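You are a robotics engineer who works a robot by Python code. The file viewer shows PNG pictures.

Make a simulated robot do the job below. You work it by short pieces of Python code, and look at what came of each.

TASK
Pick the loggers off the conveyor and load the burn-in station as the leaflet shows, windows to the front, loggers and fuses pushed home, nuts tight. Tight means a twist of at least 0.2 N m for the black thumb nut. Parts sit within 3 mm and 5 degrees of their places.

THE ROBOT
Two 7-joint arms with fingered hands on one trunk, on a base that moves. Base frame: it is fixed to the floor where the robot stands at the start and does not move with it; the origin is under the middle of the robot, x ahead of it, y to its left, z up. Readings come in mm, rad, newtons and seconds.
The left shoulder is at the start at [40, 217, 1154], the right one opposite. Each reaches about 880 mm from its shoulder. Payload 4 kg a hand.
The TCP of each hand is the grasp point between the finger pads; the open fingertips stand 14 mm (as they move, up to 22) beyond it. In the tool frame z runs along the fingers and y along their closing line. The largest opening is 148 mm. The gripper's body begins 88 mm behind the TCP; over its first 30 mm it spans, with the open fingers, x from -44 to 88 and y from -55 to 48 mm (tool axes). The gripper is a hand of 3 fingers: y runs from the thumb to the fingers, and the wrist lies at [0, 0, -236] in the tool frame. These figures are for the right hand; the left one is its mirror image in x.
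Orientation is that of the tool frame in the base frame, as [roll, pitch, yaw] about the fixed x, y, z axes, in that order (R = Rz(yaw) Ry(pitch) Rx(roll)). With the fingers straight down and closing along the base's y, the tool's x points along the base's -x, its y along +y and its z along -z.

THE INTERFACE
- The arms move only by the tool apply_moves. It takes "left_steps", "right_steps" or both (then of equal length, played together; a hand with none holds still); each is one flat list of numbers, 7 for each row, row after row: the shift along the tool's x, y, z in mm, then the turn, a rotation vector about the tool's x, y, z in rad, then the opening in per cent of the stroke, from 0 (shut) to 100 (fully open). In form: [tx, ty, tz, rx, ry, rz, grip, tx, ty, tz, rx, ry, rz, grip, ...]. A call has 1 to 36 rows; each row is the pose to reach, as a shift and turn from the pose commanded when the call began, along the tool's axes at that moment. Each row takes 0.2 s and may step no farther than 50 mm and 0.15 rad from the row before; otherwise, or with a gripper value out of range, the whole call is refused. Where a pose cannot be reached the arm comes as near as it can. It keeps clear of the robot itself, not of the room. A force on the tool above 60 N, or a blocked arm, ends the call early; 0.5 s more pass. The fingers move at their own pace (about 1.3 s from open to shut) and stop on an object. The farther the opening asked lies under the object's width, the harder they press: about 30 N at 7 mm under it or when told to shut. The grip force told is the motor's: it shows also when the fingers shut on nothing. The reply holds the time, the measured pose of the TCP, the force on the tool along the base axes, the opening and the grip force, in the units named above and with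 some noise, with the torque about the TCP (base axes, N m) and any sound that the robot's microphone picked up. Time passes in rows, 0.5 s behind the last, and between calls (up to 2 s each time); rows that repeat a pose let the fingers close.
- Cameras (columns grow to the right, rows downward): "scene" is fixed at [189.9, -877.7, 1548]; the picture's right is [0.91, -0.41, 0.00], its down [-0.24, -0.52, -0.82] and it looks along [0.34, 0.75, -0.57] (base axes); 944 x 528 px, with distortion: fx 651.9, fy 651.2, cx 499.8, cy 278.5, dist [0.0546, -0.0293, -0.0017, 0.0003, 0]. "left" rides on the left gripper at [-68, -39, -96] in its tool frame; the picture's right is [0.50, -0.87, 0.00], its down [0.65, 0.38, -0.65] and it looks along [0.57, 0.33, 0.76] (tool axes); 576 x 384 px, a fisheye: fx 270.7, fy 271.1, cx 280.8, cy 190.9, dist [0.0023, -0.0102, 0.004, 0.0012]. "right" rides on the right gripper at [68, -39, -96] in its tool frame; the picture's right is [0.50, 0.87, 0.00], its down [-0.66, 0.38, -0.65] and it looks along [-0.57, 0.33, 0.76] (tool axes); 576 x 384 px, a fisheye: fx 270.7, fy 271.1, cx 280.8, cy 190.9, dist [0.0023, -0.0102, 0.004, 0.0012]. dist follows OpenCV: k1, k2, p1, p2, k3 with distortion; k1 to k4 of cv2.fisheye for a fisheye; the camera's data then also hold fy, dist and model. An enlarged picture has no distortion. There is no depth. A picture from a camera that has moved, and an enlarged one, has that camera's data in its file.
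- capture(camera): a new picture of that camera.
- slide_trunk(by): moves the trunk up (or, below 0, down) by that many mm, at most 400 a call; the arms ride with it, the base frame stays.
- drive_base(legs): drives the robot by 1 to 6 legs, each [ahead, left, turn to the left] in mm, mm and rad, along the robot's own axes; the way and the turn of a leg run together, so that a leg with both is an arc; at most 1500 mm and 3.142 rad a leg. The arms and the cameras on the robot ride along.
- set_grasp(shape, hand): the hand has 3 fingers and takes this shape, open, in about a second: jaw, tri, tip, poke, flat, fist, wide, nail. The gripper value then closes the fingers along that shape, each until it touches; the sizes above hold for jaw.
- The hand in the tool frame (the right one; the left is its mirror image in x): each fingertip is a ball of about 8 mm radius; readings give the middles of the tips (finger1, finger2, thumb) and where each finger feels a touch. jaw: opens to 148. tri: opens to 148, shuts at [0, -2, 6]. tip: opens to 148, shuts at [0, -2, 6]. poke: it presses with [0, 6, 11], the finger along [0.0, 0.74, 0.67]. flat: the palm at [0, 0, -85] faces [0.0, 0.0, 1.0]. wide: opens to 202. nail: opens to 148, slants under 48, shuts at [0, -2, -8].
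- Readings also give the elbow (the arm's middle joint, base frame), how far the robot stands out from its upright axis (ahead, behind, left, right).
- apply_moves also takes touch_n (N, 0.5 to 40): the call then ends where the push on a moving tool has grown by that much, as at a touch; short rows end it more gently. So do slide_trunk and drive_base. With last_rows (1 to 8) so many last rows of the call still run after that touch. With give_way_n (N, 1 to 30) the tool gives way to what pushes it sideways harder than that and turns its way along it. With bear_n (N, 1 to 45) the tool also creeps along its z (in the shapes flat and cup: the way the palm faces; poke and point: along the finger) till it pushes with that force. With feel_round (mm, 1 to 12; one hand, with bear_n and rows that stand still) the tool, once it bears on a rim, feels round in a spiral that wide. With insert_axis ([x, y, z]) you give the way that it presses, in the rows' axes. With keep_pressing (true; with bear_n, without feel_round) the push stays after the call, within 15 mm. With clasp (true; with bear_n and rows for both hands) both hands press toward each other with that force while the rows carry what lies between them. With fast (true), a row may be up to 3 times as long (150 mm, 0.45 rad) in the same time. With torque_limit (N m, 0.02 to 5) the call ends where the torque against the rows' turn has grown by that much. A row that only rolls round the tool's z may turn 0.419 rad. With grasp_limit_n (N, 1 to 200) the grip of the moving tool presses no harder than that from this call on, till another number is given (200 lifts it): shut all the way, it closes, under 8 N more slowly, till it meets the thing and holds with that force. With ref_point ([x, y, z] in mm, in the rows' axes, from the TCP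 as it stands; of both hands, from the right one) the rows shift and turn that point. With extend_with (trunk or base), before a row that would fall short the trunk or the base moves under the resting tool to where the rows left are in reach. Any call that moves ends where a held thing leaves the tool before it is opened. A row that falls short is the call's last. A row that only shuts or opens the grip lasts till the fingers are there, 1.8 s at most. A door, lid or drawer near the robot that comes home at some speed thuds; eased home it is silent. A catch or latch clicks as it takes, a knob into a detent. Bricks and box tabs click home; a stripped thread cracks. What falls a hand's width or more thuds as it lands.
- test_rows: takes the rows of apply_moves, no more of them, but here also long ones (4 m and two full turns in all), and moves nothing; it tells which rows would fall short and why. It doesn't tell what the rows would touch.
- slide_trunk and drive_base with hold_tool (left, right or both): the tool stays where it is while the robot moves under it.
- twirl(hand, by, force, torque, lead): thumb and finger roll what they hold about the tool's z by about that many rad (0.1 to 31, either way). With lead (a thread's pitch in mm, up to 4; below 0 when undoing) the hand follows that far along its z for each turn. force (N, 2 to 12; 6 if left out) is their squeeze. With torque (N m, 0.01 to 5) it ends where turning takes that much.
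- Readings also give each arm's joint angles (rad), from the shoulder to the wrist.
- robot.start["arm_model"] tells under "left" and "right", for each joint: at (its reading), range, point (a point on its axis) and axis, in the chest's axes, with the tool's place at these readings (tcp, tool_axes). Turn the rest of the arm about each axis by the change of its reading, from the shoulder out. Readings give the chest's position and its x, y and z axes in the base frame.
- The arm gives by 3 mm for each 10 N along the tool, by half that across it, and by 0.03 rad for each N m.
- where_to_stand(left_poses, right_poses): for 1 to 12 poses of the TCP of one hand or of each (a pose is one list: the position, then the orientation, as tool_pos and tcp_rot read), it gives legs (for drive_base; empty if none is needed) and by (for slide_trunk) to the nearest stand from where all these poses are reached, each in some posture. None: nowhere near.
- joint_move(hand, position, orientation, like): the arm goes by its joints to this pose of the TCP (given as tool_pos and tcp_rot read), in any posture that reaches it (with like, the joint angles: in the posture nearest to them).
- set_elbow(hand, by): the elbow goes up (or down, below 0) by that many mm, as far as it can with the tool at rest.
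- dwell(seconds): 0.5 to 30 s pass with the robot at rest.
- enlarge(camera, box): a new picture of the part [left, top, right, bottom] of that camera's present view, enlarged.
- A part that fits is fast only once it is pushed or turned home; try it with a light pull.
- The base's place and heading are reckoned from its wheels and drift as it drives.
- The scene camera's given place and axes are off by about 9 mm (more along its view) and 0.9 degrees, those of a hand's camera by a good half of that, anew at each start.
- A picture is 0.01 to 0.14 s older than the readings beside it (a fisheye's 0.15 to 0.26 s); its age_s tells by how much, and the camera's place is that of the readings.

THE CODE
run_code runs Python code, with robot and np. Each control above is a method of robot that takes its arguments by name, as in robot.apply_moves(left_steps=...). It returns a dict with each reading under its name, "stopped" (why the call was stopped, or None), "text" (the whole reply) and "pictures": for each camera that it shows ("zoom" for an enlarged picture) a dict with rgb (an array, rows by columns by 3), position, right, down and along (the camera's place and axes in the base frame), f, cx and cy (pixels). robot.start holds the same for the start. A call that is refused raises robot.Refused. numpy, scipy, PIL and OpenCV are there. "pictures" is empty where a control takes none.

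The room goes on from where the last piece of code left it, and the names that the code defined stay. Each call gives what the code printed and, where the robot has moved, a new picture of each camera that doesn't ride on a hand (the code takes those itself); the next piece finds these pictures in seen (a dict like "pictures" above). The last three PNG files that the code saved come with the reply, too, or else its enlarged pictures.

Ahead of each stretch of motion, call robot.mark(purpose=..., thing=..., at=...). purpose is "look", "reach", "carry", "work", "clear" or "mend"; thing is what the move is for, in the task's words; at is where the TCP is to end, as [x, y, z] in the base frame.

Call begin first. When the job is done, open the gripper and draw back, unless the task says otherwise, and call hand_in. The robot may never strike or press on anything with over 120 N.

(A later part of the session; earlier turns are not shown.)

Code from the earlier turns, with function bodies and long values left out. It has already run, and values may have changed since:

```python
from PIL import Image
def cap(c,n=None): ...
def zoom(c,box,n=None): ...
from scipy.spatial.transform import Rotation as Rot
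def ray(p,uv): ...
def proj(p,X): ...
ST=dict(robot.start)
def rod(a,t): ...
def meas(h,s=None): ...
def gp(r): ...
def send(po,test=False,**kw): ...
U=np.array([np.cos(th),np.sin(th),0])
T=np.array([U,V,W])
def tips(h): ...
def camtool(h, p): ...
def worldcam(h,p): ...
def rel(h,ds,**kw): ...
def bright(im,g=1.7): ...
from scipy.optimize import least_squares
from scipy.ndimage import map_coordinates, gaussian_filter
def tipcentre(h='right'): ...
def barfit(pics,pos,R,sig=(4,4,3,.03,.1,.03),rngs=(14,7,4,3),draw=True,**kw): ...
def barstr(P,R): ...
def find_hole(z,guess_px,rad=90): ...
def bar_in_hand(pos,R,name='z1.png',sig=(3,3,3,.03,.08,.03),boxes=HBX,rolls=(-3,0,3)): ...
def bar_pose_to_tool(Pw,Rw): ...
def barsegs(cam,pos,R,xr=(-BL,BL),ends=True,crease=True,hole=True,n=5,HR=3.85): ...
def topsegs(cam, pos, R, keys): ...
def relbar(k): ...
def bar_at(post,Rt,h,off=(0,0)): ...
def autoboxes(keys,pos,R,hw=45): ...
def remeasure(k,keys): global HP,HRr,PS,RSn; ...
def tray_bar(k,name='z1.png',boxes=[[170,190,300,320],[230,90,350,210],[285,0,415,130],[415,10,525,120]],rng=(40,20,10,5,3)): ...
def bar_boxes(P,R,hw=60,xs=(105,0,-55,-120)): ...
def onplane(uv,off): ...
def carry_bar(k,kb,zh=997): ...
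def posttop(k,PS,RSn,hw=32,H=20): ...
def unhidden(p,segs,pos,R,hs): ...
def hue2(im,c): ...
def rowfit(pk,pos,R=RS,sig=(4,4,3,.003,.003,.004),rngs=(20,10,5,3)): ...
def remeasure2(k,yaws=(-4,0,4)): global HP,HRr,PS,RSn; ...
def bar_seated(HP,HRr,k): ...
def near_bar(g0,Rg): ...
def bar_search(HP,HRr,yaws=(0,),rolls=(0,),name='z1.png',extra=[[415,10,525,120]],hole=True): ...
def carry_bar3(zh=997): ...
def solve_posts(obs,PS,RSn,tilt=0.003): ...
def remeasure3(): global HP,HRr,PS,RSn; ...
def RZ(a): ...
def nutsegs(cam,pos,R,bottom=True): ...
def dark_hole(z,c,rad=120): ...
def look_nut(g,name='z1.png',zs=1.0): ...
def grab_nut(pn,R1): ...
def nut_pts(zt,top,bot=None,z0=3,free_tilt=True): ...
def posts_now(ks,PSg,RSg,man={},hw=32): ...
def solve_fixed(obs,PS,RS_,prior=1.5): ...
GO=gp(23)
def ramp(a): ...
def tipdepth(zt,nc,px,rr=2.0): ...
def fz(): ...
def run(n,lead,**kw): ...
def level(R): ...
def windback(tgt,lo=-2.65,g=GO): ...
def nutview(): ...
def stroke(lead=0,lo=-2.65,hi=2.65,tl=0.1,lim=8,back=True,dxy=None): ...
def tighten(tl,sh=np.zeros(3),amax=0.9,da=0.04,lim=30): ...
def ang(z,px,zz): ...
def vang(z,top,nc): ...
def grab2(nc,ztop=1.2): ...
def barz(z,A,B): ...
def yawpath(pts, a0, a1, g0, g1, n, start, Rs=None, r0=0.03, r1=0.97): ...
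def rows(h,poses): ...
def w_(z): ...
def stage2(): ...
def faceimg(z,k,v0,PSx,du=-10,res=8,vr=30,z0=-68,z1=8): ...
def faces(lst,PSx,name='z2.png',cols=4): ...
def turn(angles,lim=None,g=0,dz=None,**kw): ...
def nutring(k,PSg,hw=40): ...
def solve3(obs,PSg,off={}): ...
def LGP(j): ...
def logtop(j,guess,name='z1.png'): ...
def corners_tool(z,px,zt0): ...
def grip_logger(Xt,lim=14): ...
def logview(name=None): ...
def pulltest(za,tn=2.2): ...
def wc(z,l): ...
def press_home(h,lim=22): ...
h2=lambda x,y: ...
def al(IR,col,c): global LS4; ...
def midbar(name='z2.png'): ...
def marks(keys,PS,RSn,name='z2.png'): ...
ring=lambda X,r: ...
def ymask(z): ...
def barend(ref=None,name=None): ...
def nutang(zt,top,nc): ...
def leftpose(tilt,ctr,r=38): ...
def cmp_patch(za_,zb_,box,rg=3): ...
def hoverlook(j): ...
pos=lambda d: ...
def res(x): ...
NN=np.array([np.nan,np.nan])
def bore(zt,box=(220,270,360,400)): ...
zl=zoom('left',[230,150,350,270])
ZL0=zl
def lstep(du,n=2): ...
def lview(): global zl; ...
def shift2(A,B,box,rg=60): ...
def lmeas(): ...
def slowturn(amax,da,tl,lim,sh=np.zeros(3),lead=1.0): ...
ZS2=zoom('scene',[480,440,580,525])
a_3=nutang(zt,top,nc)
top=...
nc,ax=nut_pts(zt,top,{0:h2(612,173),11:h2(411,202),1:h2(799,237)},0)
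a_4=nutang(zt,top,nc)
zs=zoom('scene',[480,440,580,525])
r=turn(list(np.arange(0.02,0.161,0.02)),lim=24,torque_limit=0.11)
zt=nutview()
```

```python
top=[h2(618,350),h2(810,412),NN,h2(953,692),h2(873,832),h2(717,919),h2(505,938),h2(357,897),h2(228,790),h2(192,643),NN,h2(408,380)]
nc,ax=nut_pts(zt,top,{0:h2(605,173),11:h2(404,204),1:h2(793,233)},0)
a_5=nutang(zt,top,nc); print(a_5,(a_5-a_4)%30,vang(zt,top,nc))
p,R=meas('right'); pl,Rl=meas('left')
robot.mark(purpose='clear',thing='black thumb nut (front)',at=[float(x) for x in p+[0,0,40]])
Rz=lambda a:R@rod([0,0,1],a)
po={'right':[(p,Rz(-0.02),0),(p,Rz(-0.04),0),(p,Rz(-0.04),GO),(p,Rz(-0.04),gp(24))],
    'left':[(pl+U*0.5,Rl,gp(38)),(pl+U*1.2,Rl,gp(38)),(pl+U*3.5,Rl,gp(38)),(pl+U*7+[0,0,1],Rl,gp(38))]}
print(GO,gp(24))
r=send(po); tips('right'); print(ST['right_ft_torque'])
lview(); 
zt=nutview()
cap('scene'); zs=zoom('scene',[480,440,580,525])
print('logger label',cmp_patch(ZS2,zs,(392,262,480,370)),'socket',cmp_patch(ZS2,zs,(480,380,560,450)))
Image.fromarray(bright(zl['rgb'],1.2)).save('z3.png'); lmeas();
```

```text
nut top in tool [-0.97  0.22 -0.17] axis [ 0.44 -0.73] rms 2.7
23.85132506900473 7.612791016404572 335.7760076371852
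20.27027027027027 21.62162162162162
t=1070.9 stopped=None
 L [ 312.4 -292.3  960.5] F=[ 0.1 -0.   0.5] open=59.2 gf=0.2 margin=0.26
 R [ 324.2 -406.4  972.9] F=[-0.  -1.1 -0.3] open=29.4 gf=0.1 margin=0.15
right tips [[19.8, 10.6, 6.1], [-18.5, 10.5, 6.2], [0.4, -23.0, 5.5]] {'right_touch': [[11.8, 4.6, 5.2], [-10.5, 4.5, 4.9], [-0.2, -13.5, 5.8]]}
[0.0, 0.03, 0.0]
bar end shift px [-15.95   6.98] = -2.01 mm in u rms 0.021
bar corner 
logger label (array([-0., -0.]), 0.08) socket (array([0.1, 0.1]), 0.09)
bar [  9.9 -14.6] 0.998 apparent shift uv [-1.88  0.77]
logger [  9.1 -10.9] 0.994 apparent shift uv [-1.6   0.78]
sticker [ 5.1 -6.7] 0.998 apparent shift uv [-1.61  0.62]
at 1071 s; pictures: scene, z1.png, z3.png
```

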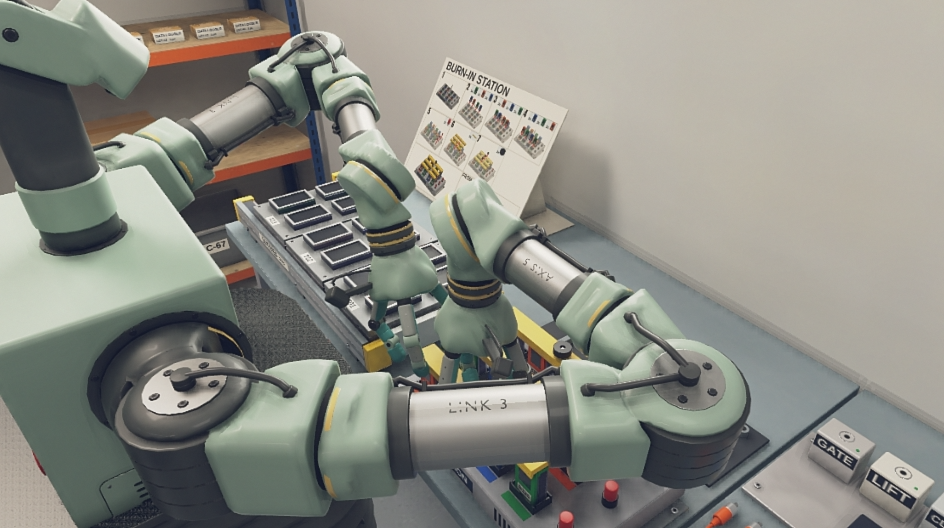

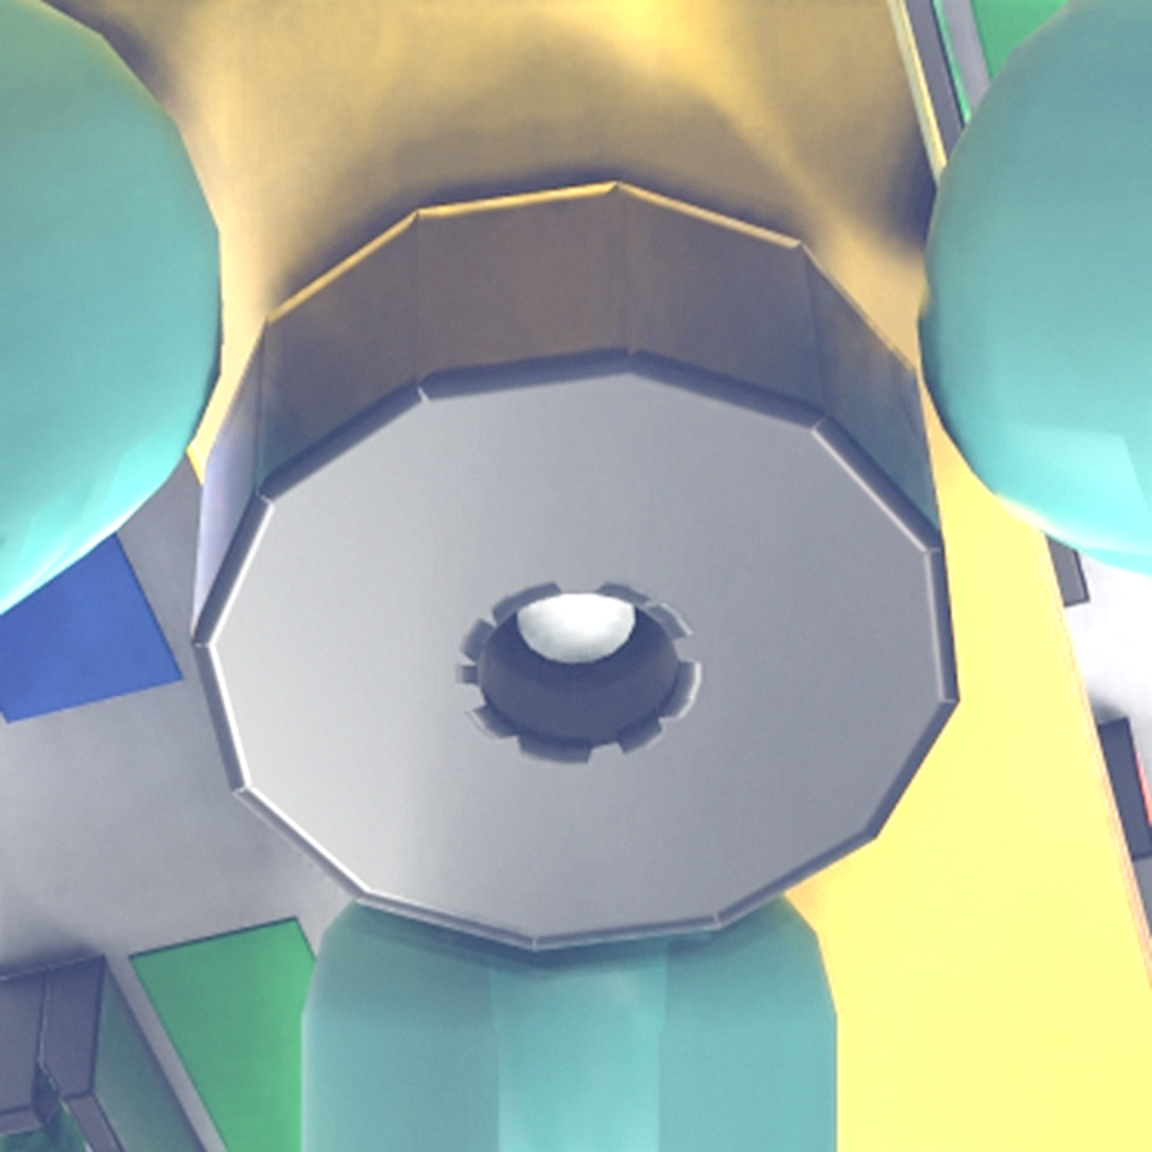

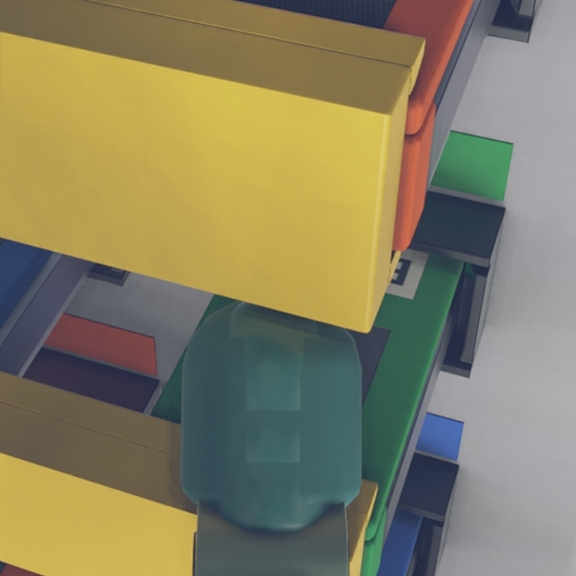

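```python
top=[h2(630,360),h2(822,422),h2(937,551),h2(956,700),h2(876,838),h2(718,925),h2(535,948),h2(361,897),h2(236,793),h2(197,644),h2(263,497),h2(422,390)]
nc,ax=nut_pts(zt,top,{0:h2(616,183),11:h2(416,212),1:h2(801,241),10:h2(267,318)},0)
a_6=nutang(zt,top,nc); print(a_5,a_6,vang(zt,top,nc),ST['right_tcp_rot'],ST['right_joint angles'])
print('hand turned',np.degrees(Rot.from_matrix(R.T@meas('right')[1]).as_rotvec()))
```

```text
nut top in tool [-1.47  0.88  0.4 ] axis [ 0.68 -0.46] rms 1.3
23.85132506900473 22.82374117731044 336.0662383862296 [-3.139, 0.004, -2.179] [1.604, 0.698, -1.382, 2.361, -2.129, 2.098, 1.789]
hand turned [-0.12  0.17 -1.32]
at 1071 s; pictures: none, as the robot has not moved
```

```python
import os,glob
fs=sorted([f for f in glob.glob('**/*_zoom.png',recursive=True)],key=lambda f:int(os.path.basename(f).split('_')[0]))
print(os.getcwd(),len(fs),fs[-5:])
if not fs:
    for root in ('/tmp','/home','/workspace','/mnt','.'):
        g=glob.glob(root+'/**/19*_zoom.png',recursive=True); print(root,len(g),g[:3])
```

```text
/workdir/runs/start0 973 ['pics/1942_zoom.png', 'pics/1946_zoom.png', 'pics/1948_zoom.png', 'pics/1950_zoom.png', 'pics/1952_zoom.png']
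at 1071 s; pictures: none, as the robot has not moved
```

```python
from PIL import ImageDraw
sel=fs[-40:]; S=Image.new('RGB',(8*160,5*160))
for i,f in enumerate(sel):
    im=Image.open(f).convert('RGB').resize((160,160)); im=Image.fromarray(bright(np.array(im),1.6)); ImageDraw.Draw(im).text((4,4),os.path.basename(f)[:4],fill=(255,0,0)); S.paste(im,((i%8)*160,(i//8)*160))
S.save('z1.png')
```

```text
at 1071 s; pictures: z1.png
```

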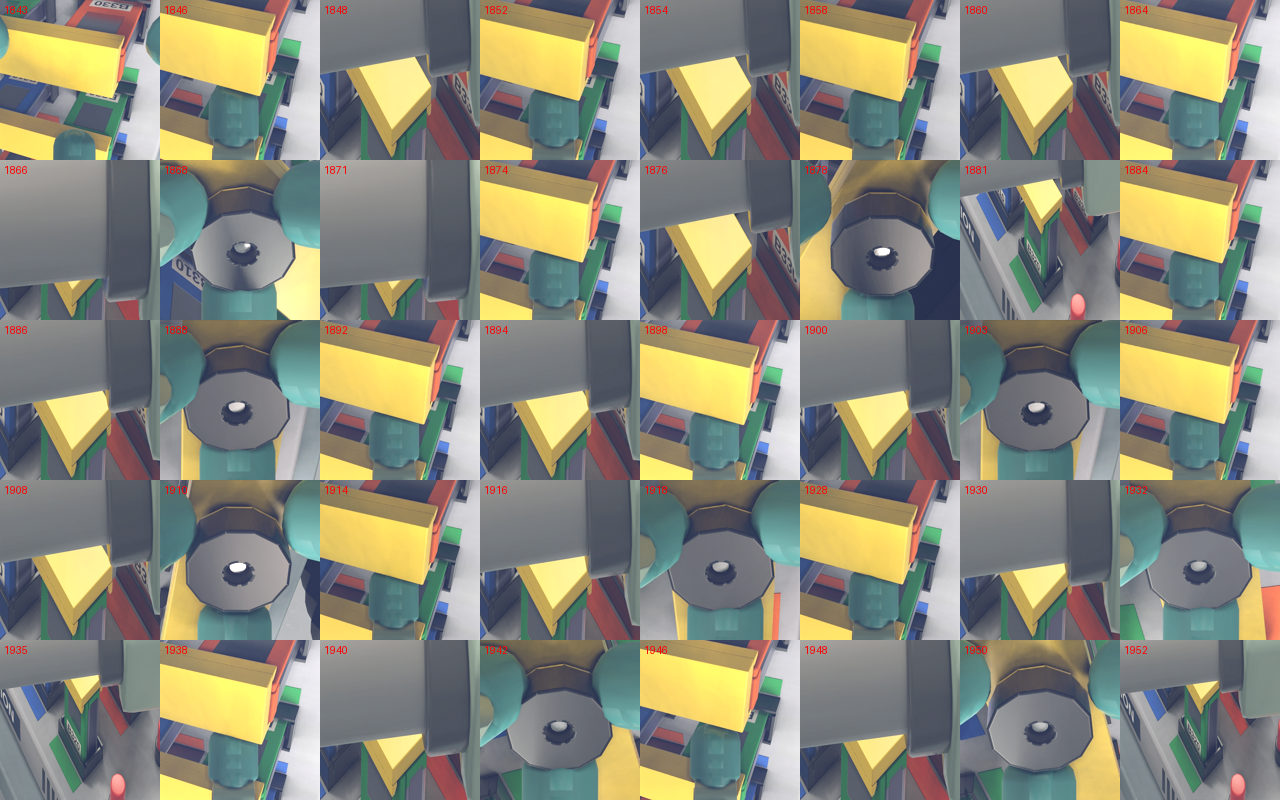

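```python
import cv2
def ld(n): return np.array(Image.open('pics/%d_zoom.png'%n).convert('RGB')).astype(np.float32)
def G(a): 
    g=np.log(a.mean(2)+5); return gaussian_filter(g,1.0)-gaussian_filter(g,6)
def planefit(A,B,zplane,ctr,mask,x0=(0,0,0)):
    yy,xx=np.nonzero(mask); o=zt['position']; D=np.array([ray(zt,np.array([x,y],float))[1] for x,y in zip(xx,yy)]); X=o+D*((zplane-o[2])/D[:,2])[:,None]
    a=G(A)[yy,xx]; GB=G(B)
    def res(x):
        Y=(X-ctr)@rod([0,0,1],np.radians(x[2])).T+ctr+[x[0],x[1],0]; uv=proj(zt,Y); return map_coordinates(GB,[uv[:,1],uv[:,0]],order=3)-a
    s=least_squares(res,x0,diff_step=None,x_scale=[.1,.1,.5],loss='soft_l1',f_scale=0.03); return np.round(s.x,3),round(float(np.sqrt(np.mean(s.fun**2))),4)
A,B=ld(1888),ld(1903)
m=np.zeros((576,576),np.uint8)
V_=[(408,380),(620,358),(806,425)]; cv2.polylines(m,[(np.array(V_)/2).astype(np.int32)],False,1,14)
V_=[(925,620),(933,710),(847,846),(760,895)]; cv2.polylines(m,[(np.array(V_)/2).astype(np.int32)],False,1,8)
V_=[(182,680),(206,785),(290,862)]; cv2.polylines(m,[(np.array(V_)/2).astype(np.int32)],False,1,8)
m2=np.zeros_like(m); cv2.ellipse(m2,(277,336),(56,43),0,-20,200,1,14)
ctr=np.array([-1.52,-0.06,0.2])
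print('rim',planefit(A,B,0.2,ctr,m)); print('bore',planefit(A,B,0.0,ctr,m2)); print('both',planefit(A,B,0.1,ctr,m|m2))
mb=np.zeros_like(m); cv2.line(mb,(78,340),(77,570),1,10); cv2.line(mb,(440,420),(418,570),1,10); cv2.line(mb,(81,3),(81,22),1,8)
print('bar',planefit(A,B,15.0,ctr+[0,0,15],mb))
Image.fromarray(np.clip(128+ (B-A)*6,0,255).astype(np.uint8)).resize((1152,1152)).save('z1.png')
```

```text
rim (array([-0.16,  0.02,  0.56]), 0.0296)
bore (array([-0.16,  0.02,  0.52]), 0.0113)
both (array([-0.16,  0.02,  0.56]), 0.025)
bar (array([-0.13,  0.  ,  0.16]), 0.0369)
at 1071 s; pictures: z1.png
```

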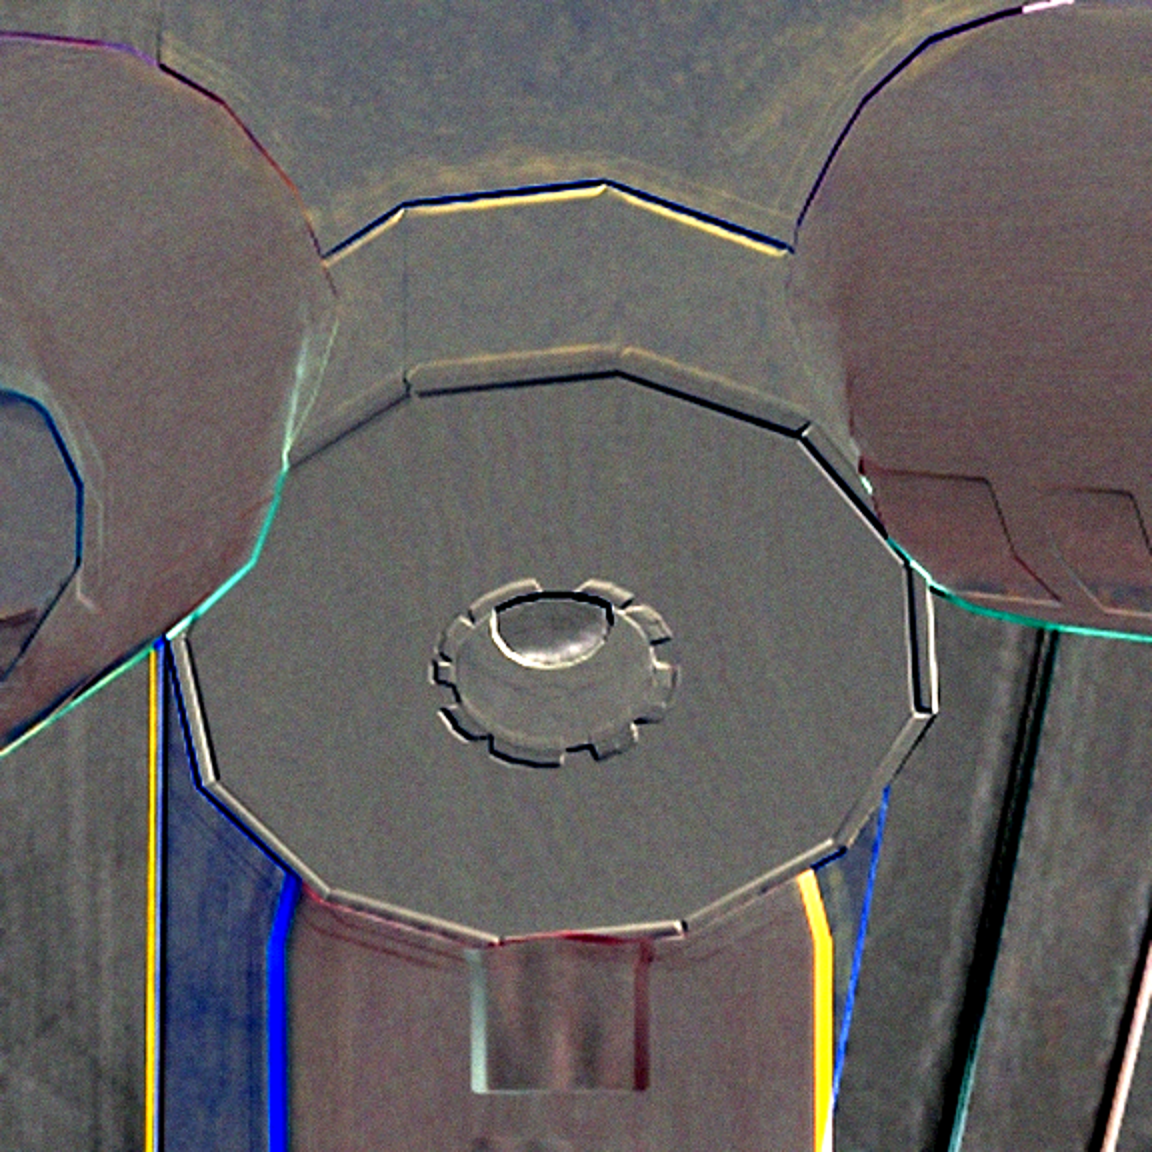

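```python
al_=sorted(glob.glob('pics/19[0-5]*'),key=lambda f:int(os.path.basename(f).split('_')[0].split('.')[0])); print([os.path.basename(f) for f in al_ if 'right' in f])
A,B=ld(1942),ld(1950)
m=np.zeros((576,576),np.uint8)
for V_,wd in [([(330,447),(408,380),(618,350),(810,412),(860,468)],14),([(945,630),(953,692),(873,832),(740,905)],8),([(200,680),(228,790),(290,845)],8)]:
    cv2.polylines(m,[(np.array(V_)/2).astype(np.int32)],False,1,wd)
m2=np.zeros_like(m); cv2.ellipse(m2,(285,334),(56,43),0,-20,200,1,14)
ctr=np.array([-0.97,0.22,0.2])
for nm,mm in (('rim',m),('bore',m2),('both',m|m2)): print(nm,planefit(A,B,0.2,ctr,mm,x0=(0.05,0.3,0.3)))
```

```text
['1902_right.png', '1902_right.json', '1909_right.png', '1909_right.json', '1917_right.png', '1917_right.json', '1931_right.png', '1931_right.json', '1941_right.png', '1941_right.json', '1949_right.png', '1949_right.json']
rim (array([-0.14,  0.29,  0.82]), 0.0984)
bore (array([-0.02,  0.32,  0.42]), 0.0273)
both (array([-0.12,  0.29,  0.81]), 0.0906)
at 1071 s; pictures: none, as the robot has not moved
```

```python
cr=cap('right'); ct=camtool('right',cr); pR,RR=meas('right')
def handmotion(n0,n1,show=None):
    a=cv2.imread('pics/%d_right.png'%n0,0); b=cv2.imread('pics/%d_right.png'%n1,0); col=cv2.imread('pics/%d_right.png'%n0).astype(int)
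    teal=((col[...,1]-col[...,2])>12)&(abs(col[...,1]-col[...,0])<25); mk=(~(cv2.dilate(teal.astype(np.uint8),np.ones((13,13)))>0)).astype(np.uint8)*255
    P=cv2.goodFeaturesToTrack(a,400,0.01,5,mask=mk); Q,st,_=cv2.calcOpticalFlowPyrLK(a,b,P,None,winSize=(11,11),maxLevel=3); P2,st2,_=cv2.calcOpticalFlowPyrLK(b,a,Q,None,winSize=(11,11),maxLevel=3)
    ok=(st[:,0]>0)&(np.linalg.norm(P2-P,axis=2)[:,0]<0.2); P=P[ok,0].astype(float); Q=Q[ok,0].astype(float)
    o=ct['position']; D=np.array([ray(ct,x)[1] for x in P]); D/=np.linalg.norm(D,axis=1)[:,None]
    zpl=95; dist=np.where(D[:,2]>0.15,(zpl-o[2])/np.maximum(D[:,2],.15),1200); X=o+D*dist[:,None]
    mv=np.linalg.norm(Q-P,axis=1)>0.6; X,P,Q=X[mv],P[mv],Q[mv]
    res=lambda x:(proj(ct,X@Rot.from_rotvec(np.radians(x[3:])).as_matrix().T+x[:3])-Q).ravel()
    s=least_squares(res,np.r_[0,0,0,0,0,1.3],loss='cauchy',f_scale=0.3); e=np.linalg.norm(s.fun.reshape(-1,2),axis=1)
    print('world in tool: t',np.round(s.x[:3],2),'rot deg',np.round(s.x[3:],2),'n',len(e),'inl',(e<0.5).sum(),'med',np.median(e).round(2))
    if show:
        im=cv2.resize(cv2.imread('pics/%d_right.png'%n0),None,fx=2,fy=2)
        for p_,e_ in zip(P,e): cv2.circle(im,tuple((p_*2).astype(int)),3,(0,255,0) if e_<0.5 else (0,0,255),1)
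        cv2.imwrite(show,im)
    return s.x
x=handmotion(1941,1949,'z1.png')
```

```text
world in tool: t [-0.72  0.94  1.65] rot deg [-0.   -0.02  1.14] n 194 inl 91 med 0.54
at 1071 s; pictures: z1.png
```

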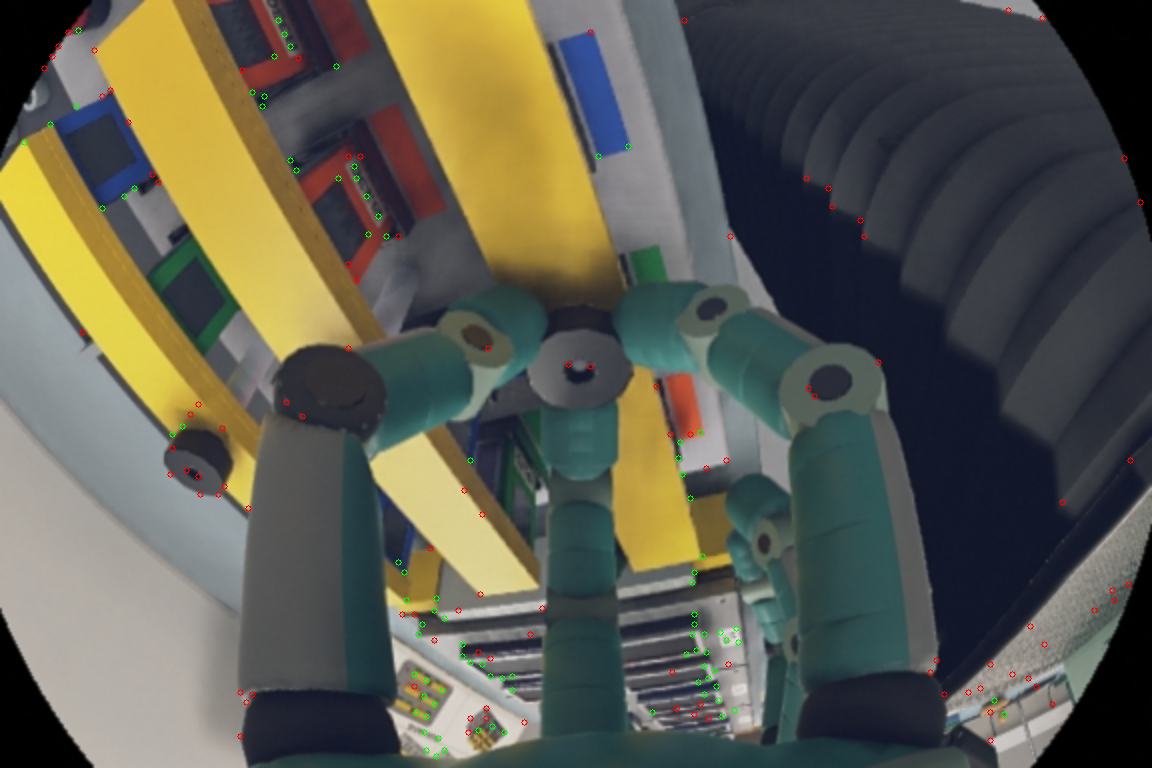

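```python
def planefit2(A,B,parts,ctr,x0):
    o=zt['position']; XS=[]; a=[]; GA=G(A); GB=G(B)
    for mask,zp in parts:
        yy,xx=np.nonzero(mask); D=np.array([ray(zt,np.array([x,y],float))[1] for x,y in zip(xx,yy)]); XS.append(o+D*((zp-o[2])/D[:,2])[:,None]); a.append(GA[yy,xx])
    X=np.vstack(XS); a=np.concatenate(a)
    def res(x):
        Y=(X-ctr)@rod([0,0,1],np.radians(x[3])).T+ctr+x[:3]; uv=proj(zt,Y); return map_coordinates(GB,[uv[:,1],uv[:,0]],order=3)-a
    s=least_squares(res,x0,x_scale=[.1,.1,.1,.5],loss='soft_l1',f_scale=0.03); return np.round(s.x,3),round(float(np.sqrt(np.mean(s.fun**2))),4)
mbot=np.zeros_like(m); cv2.polylines(mbot,[(np.array([(365,232),(404,204),(605,173),(770,226)])/2).astype(np.int32)],False,1,10)
for x0 in ([-0.5,0.6,0.55,0.5],[-0.5,0.6,0.55,1.3],[-0.7,0.8,0.9,0.0]):
    print(planefit2(A,B,[(m|m2,0.2)],ctr,x0),planefit2(A,B,[(m|m2,0.2),(mbot,10)],ctr,x0))
print('1888->1903',planefit2(ld(1888),ld(1903),[(m2,0.2)],np.array([-1.52,-0.06,0.2]),[-.16,0,0,0.5]))
Image.fromarray(np.clip(128+ (B-A)*3,0,255).astype(np.uint8)).resize((1152,1152)).save('z1.png')
```

```text
(array([-0.64,  0.73,  0.86,  0.57]), 0.036) (array([-0.64,  0.73,  0.86,  0.55]), 0.0359)
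(array([-0.64,  0.73,  0.86,  0.57]), 0.036) (array([-0.64,  0.73,  0.86,  0.55]), 0.0359)
(array([-0.64,  0.73,  0.86,  0.57]), 0.036) (array([-0.64,  0.73,  0.86,  0.55]), 0.0359)
1888->1903 (array([-0.13,  0.  , -0.04,  0.53]), 0.0106)
at 1071 s; pictures: z1.png
```

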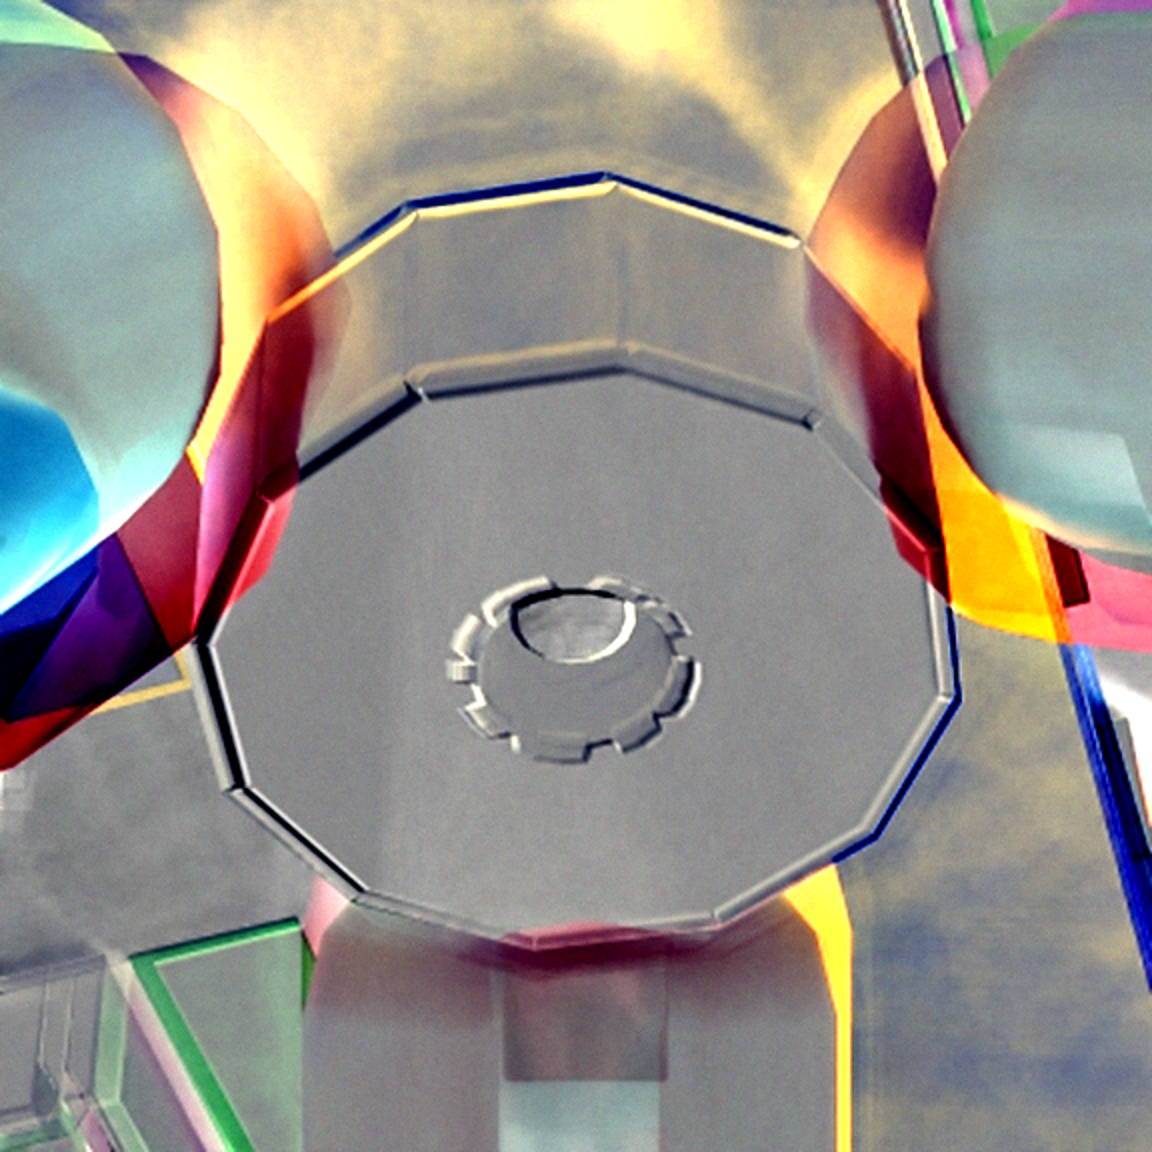

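```python
import json
print(open('pics/1902_right.json').read()[:900])
def camjson(n):
    j=json.load(open('pics/%d_right.json'%n)); return np.array([j['right'],j['down'],j['along']]).T, np.array(j['position'])
Rm=np.array([ct['right'],ct['down'],ct['along']]).T
for n0,n1 in ((1887,1902),(1902,1909),(1941,1949)):
    try:
        R0,p0=camjson(n0); R1,p1=camjson(n1); print(n0,n1,'hand turn by readings (world z, deg)',np.degrees(Rot.from_matrix(R1@R0.T).as_rotvec()).round(2))
    except Exception as e: print(n0,n1,e)
A,B=ld(1903),ld(1911)
m=np.zeros((576,576),np.uint8)
for V_,wd in [([(330,440),(408,380),(620,358),(806,425),(850,470)],14),([(925,620),(933,710),(847,846),(760,895)],8),([(182,680),(206,785),(290,862)],8)]:
    cv2.polylines(m,[(np.array(V_)/2).astype(np.int32)],False,1,wd)
m2=np.zeros_like(m); cv2.ellipse(m2,(277,337),(56,43),0,-20,200,1,14)
for x0 in ([0.2,0.3,-0.1,8.3],[0.1,0.4,0.0,7.7]): print(planefit2(A,B,[(m|m2,0.2)],np.array([-1.68,-0.04,0.2]),x0))
```

```text
{"position": [420.7, -405.0, 1068.2], "right": [-0.9624, -0.2715, 0.0006], "down": [-0.2057, 0.7308, 0.6509], "along": [-0.1772, 0.6263, -0.7592], "f": 270.7, "cx": 280.8, "cy": 190.9, "fy": 271.1, "dist": [0.0023, -0.0102, 0.004, 0.0012], "model": "fisheye", "age_s": 0.184}
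1887 1902 hand turn by readings (world z, deg) [-0.01  0.05  0.05]
1902 1909 hand turn by readings (world z, deg) [0.06 0.34 8.41]
1941 1949 hand turn by readings (world z, deg) [-0.05  0.03  1.38]
Traceback (most recent call last):
  File "code433", line 10, in <module>
    A,B=ld(1903),ld(1911)
                 ~~^^^^^^
  File "code429", line 2, in ld
    def ld(n): return np.array(Image.open('pics/%d_zoom.png'%n).convert('RGB')).astype(np.float32)
                               ~~~~~~~~~~^^^^^^^^^^^^^^^^^^^^^^
FileNotFoundError: [Errno 2] No such file or directory: 'pics/1911_zoom.png'
at 1071 s; pictures: none, as the robot has not moved
```

```python
A,B=ld(1903),ld(1910)
m=np.zeros((576,576),np.uint8)
for V_,wd in [([(330,440),(408,380),(620,358),(806,425),(850,470)],14),([(925,620),(933,710),(847,846),(760,895)],8),([(182,680),(206,785),(290,862)],8)]:
    cv2.polylines(m,[(np.array(V_)/2).astype(np.int32)],False,1,wd)
m2=np.zeros_like(m); cv2.ellipse(m2,(277,337),(56,43),0,-20,200,1,14)
for x0 in ([0.2,0.3,-0.1,8.3],[0.1,0.4,0.0,7.7],[0.2,0.3,-0.2,7.]): print(planefit2(A,B,[(m|m2,0.2)],np.array([-1.68,-0.04,0.2]),x0))
def handmotion2(n0,n1,a0):
    a=cv2.imread('pics/%d_right.png'%n0,0); b=cv2.imread('pics/%d_right.png'%n1,0); col=cv2.imread('pics/%d_right.png'%n0).astype(int)
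    teal=((col[...,1]-col[...,2])>12)&(abs(col[...,1]-col[...,0])<25); mk=(~(cv2.dilate(teal.astype(np.uint8),np.ones((13,13)))>0)).astype(np.uint8)*255
    P=cv2.goodFeaturesToTrack(a,500,0.01,5,mask=mk); o=ct['position']; D=np.array([ray(ct,x)[1] for x in P[:,0].astype(float)]); D/=np.linalg.norm(D,axis=1)[:,None]
    Xz=lambda z,D:o+D*np.where(D[:,2]>0.1,(z-o[2])/np.maximum(D[:,2],.1),1200)[:,None]
    Q0=proj(ct,Xz(80,D)@rod([0,0,1],np.radians(a0)).T).astype(np.float32)[:,None]
    Q,st,er=cv2.calcOpticalFlowPyrLK(a,b,P,Q0.copy(),winSize=(11,11),maxLevel=2,flags=cv2.OPTFLOW_USE_INITIAL_FLOW)
    ok=(st[:,0]>0)&(er[:,0]<12)&(np.linalg.norm(Q-P,axis=2)[:,0]>0.7); D=D[ok]; Q=Q[ok,0].astype(float); E=np.array([ray(ct,x)[1] for x in Q]); E/=np.linalg.norm(E,axis=1)[:,None]
    def res(x):
        Rr=Rot.from_rotvec(np.radians(x[3:])).as_matrix(); t=Rr@o+x[:3]-o; Dr=D@Rr.T; n=np.cross(t,Dr); n/=np.linalg.norm(n,axis=1)[:,None]
        return np.r_[(n*E).sum(1)*270,x[:3]/1.5*0.3,x[3:5]/0.4*0.3]
    s=least_squares(res,np.r_[0,0,0,0,0,a0],loss='cauchy',f_scale=0.3); print(np.round(s.x,2),len(D),(abs(s.fun)<0.4).sum())
handmotion2(1902,1909,8.4)
```

```text
(array([-0.01,  0.37,  0.14,  7.82]), 0.0637)
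(array([-0.01,  0.37,  0.14,  7.82]), 0.0637)
(array([-0.01,  0.37,  0.14,  7.82]), 0.0637)
[-0.28  0.09  0.77 -0.27 -0.05  8.06] 146 46
at 1071 s; pictures: none, as the robot has not moved
```

```python
ZN0=nutview(); cap('scene'); 
pl,Rl=meas('left'); robot.mark(purpose='work',thing='front bar (light check that it is clamped)',at=[float(x) for x in pl-U*6.2])
r=rel('left',[(-U*3-[0,0,0.7],gp(38)),(-U*4.8-[0,0,1],gp(38)),(-U*5.6-[0,0,1],gp(38))]+[(-U*6.2-[0,0,1],gp(38))]*8)
print(T@np.array(r['left_mean force']),r.get('left_touch'))
lview(); lmeas(); Image.fromarray(bright(zl['rgb'],1.2)).save('z3.png')
ZN1=nutview()
m=np.zeros((576,576),np.uint8)
cv2.polylines(m,[(np.array([(630,360),(822,422),(937,551),(956,700),(876,838),(718,925),(535,948),(361,897),(236,793),(197,644),(263,497),(422,390)])/2).astype(np.int32)],True,1,10); cv2.ellipse(m,(289,337),(56,43),0,-20,200,1,14)
MN=m; f32=lambda z:z['rgb'].astype(np.float32)
print('nut',planefit2(f32(ZN0),f32(ZN1),[(MN,0.7)],np.array([-1.47,0.88,0.7]),[0.01,0.01,0.01,0.01]))
Image.fromarray(np.clip(128+(f32(ZN1)-f32(ZN0))*6,0,255).astype(np.uint8)).resize((1152,1152)).save('z1.png')
```

```text
Traceback (most recent call last):
  File "code435", line 2, in <module>
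    pl,Rl=meas('left'); robot.mark(purpose='work',thing='front bar (light check that it is clamped)',at=[float(x) for x in pl-U*6.2])
          ~~~~^^^^^^^^
  File "code21", line 9, in meas
    return np.array(s[h+'_tool_pos'],float),Rm(s[h+'_tcp_rot'])
                                            ~~^^^^^^^^^^^^^^^^^
TypeError: 'numpy.ndarray' object is not callable
at 1071 s; pictures: z1.png
```

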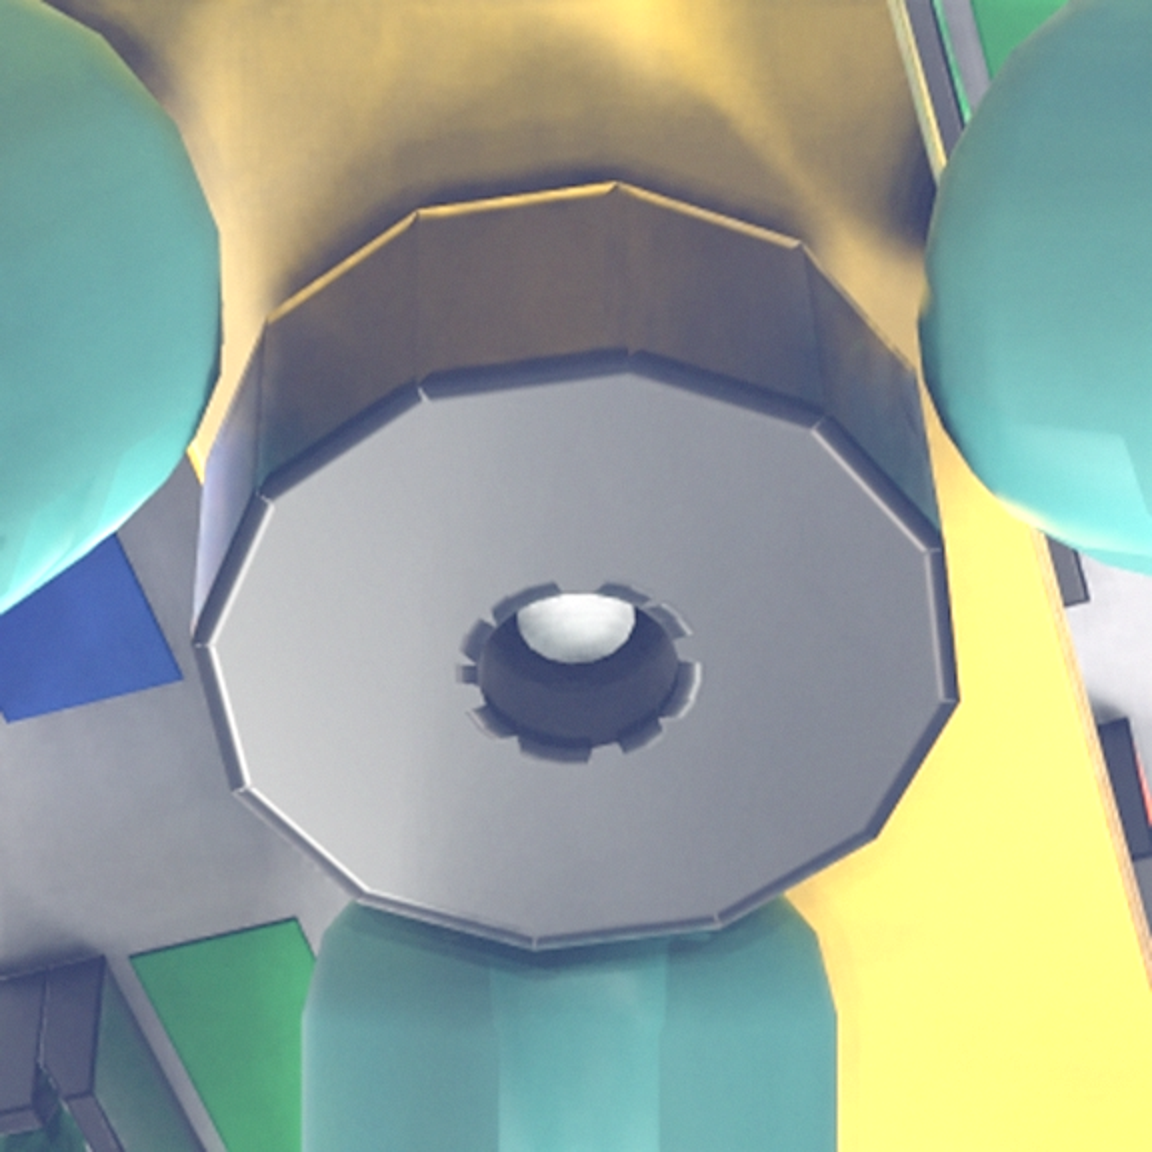

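```python
Rm=lambda rpy:Rot.from_euler('xyz',rpy).as_matrix()
import types,dis
mine={'G','ld','S','A','B','m','m2','sel','fs','cr','ct','al_','x','ctr','c','w','o','D','HL','HR','PL','V_','mb','mbot','i','j','Rz','pR','RR','q','im','f32','MN','NN','top','R0','R1','p0','p1','n0','n1','e','a','d','ax','nc','zl','zs','bore','lview','lstep','lmeas','shift2','slowturn','root','g','f','n','y','wd','mm','nm','uv','x0','rr_','hovl','pl','Rl','po'}
def gl(co):
    s={i.argval for i in dis.get_instructions(co) if i.opname=='LOAD_GLOBAL'}
    for k in co.co_consts:
        if isinstance(k,types.CodeType): s|=gl(k)
    return s
for k,v in list(globals().items()):
    if isinstance(v,types.FunctionType) and v.__code__.co_filename.startswith('code') and int(v.__code__.co_filename[4:])<391:
        u=gl(v.__code__)&mine
        if u: print(k,u)
print(T@meas('left')[0],meas('right')[1].round(3))
```

```text
pos {'R1'}
barz {'nc'}
[ 312.41 -292.27  960.5 ] [[-0.57 -0.82  0.  ]
 [-0.82  0.57  0.  ]
 [-0.   -0.   -1.  ]]
at 1071 s; pictures: none, as the robot has not moved
```

```python
pl,Rl=meas('left'); robot.mark(purpose='work',thing='front bar (light check that it is clamped)',at=[float(x) for x in pl-U*6.2])
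r=rel('left',[(-U*3-[0,0,0.7],gp(38)),(-U*4.8-[0,0,1],gp(38)),(-U*5.6-[0,0,1],gp(38))]+[(-U*6.2-[0,0,1],gp(38))]*7)
print(T@np.array(r['left_mean force']),r.get('left_touch'))
lview(); lmeas(); Image.fromarray(bright(zl['rgb'],1.2)).save('z3.png')
ZN1=nutview()
m=np.zeros((576,576),np.uint8)
cv2.polylines(m,[(np.array([(630,360),(822,422),(937,551),(956,700),(876,838),(718,925),(535,948),(361,897),(236,793),(197,644),(263,497),(422,390)])/2).astype(np.int32)],True,1,10); cv2.ellipse(m,(289,337),(56,43),0,-20,200,1,14)
MN=m; f32=lambda z:z['rgb'].astype(np.float32)
print('nut',planefit2(f32(ZN0),f32(ZN1),[(MN,0.7)],np.array([-1.47,0.88,0.7]),[0.01,0.01,0.01,0.01]))
Image.fromarray(np.clip(128+(f32(ZN1)-f32(ZN0))*6,0,255).astype(np.uint8)).resize((1152,1152)).save('z1.png')
```

```text
t=1073.1 stopped=None
 L [ 305.3 -291.8  960. ] F=[0.4 0.2 0.1] open=59.3 gf=0.0 margin=0.24
 R [ 324.  -406.4  972.8] F=[-0.8  0.7  0.4] open=31.9 gf=0.2 margin=0.15
  >> left_mean force: [0.45, -0.01, -0.13]
  >> right_mean force: [0.14, -0.19, 0.01]
[ 0.44 -0.1  -0.13] [None, [26.2, 14.7, 5.8], None]
bar end shift px [-13.84   6.4 ] = -1.75 mm in u rms 0.020
bar corner 
bar [ 6.6 34.8] 0.998 apparent shift uv [3.83 0.93]
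logger [ 4.7 35.8] 0.955 apparent shift uv [4.42 0.9 ]
sticker [ 0.9 21.8] 0.999 apparent shift uv [4.51 0.8 ]
nut (array([-0.17, -0.17, -0.09, -0.  ]), 0.0343)
at 1073 s; pictures: scene, z3.png, z1.png
```

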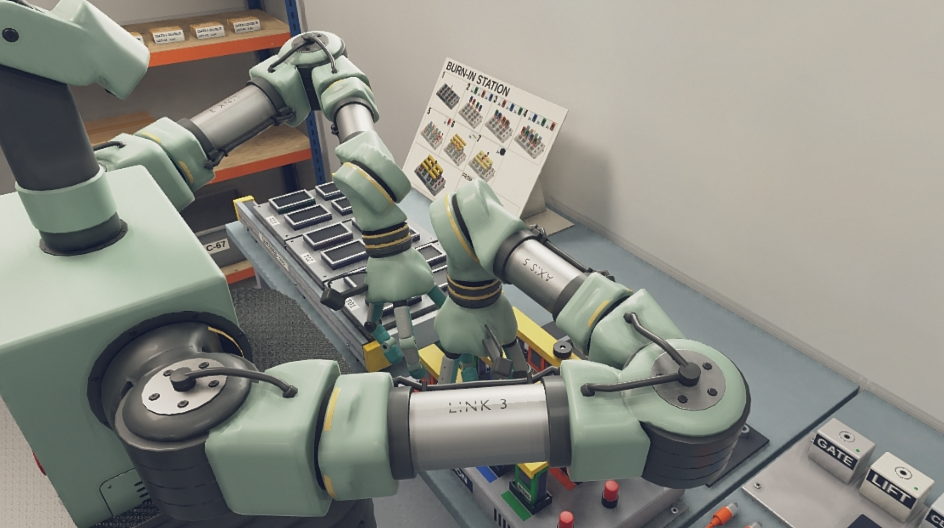

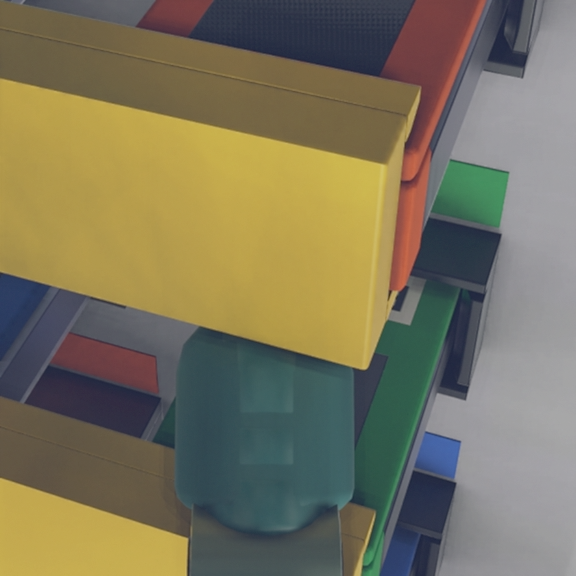

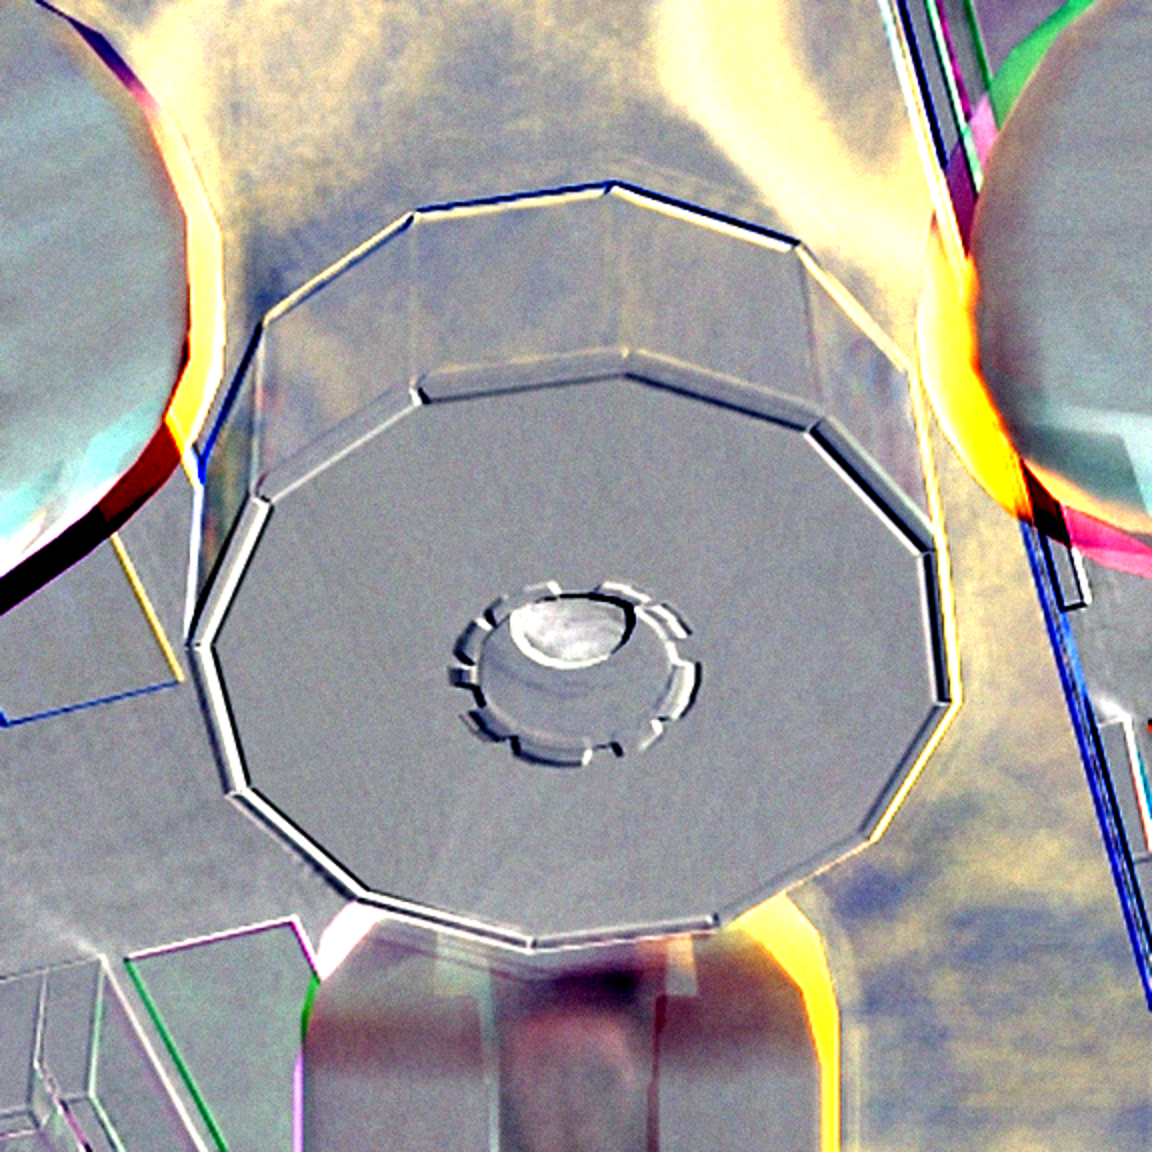

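```python
cl=cap('left'); wl=worldcam('left',cl); p,R=meas('right'); uv=proj(wl,p)[0]; print(uv)
Image.fromarray(bright(cl['rgb'],1.4)).resize((1152,768),Image.BICUBIC).save('z1.png')
NB=[int(max(0,uv[0]-45)),int(uv[1]-45)]; NB+= [NB[0]+90,NB[1]+90]
zn=zoom('left',NB); Image.fromarray(bright(zn['rgb'],2.0)).resize((1152,1152),Image.BICUBIC).save('z2.png')
```

```text
[108.07 176.15]
at 1073 s; pictures: z1.png, z2.png
```

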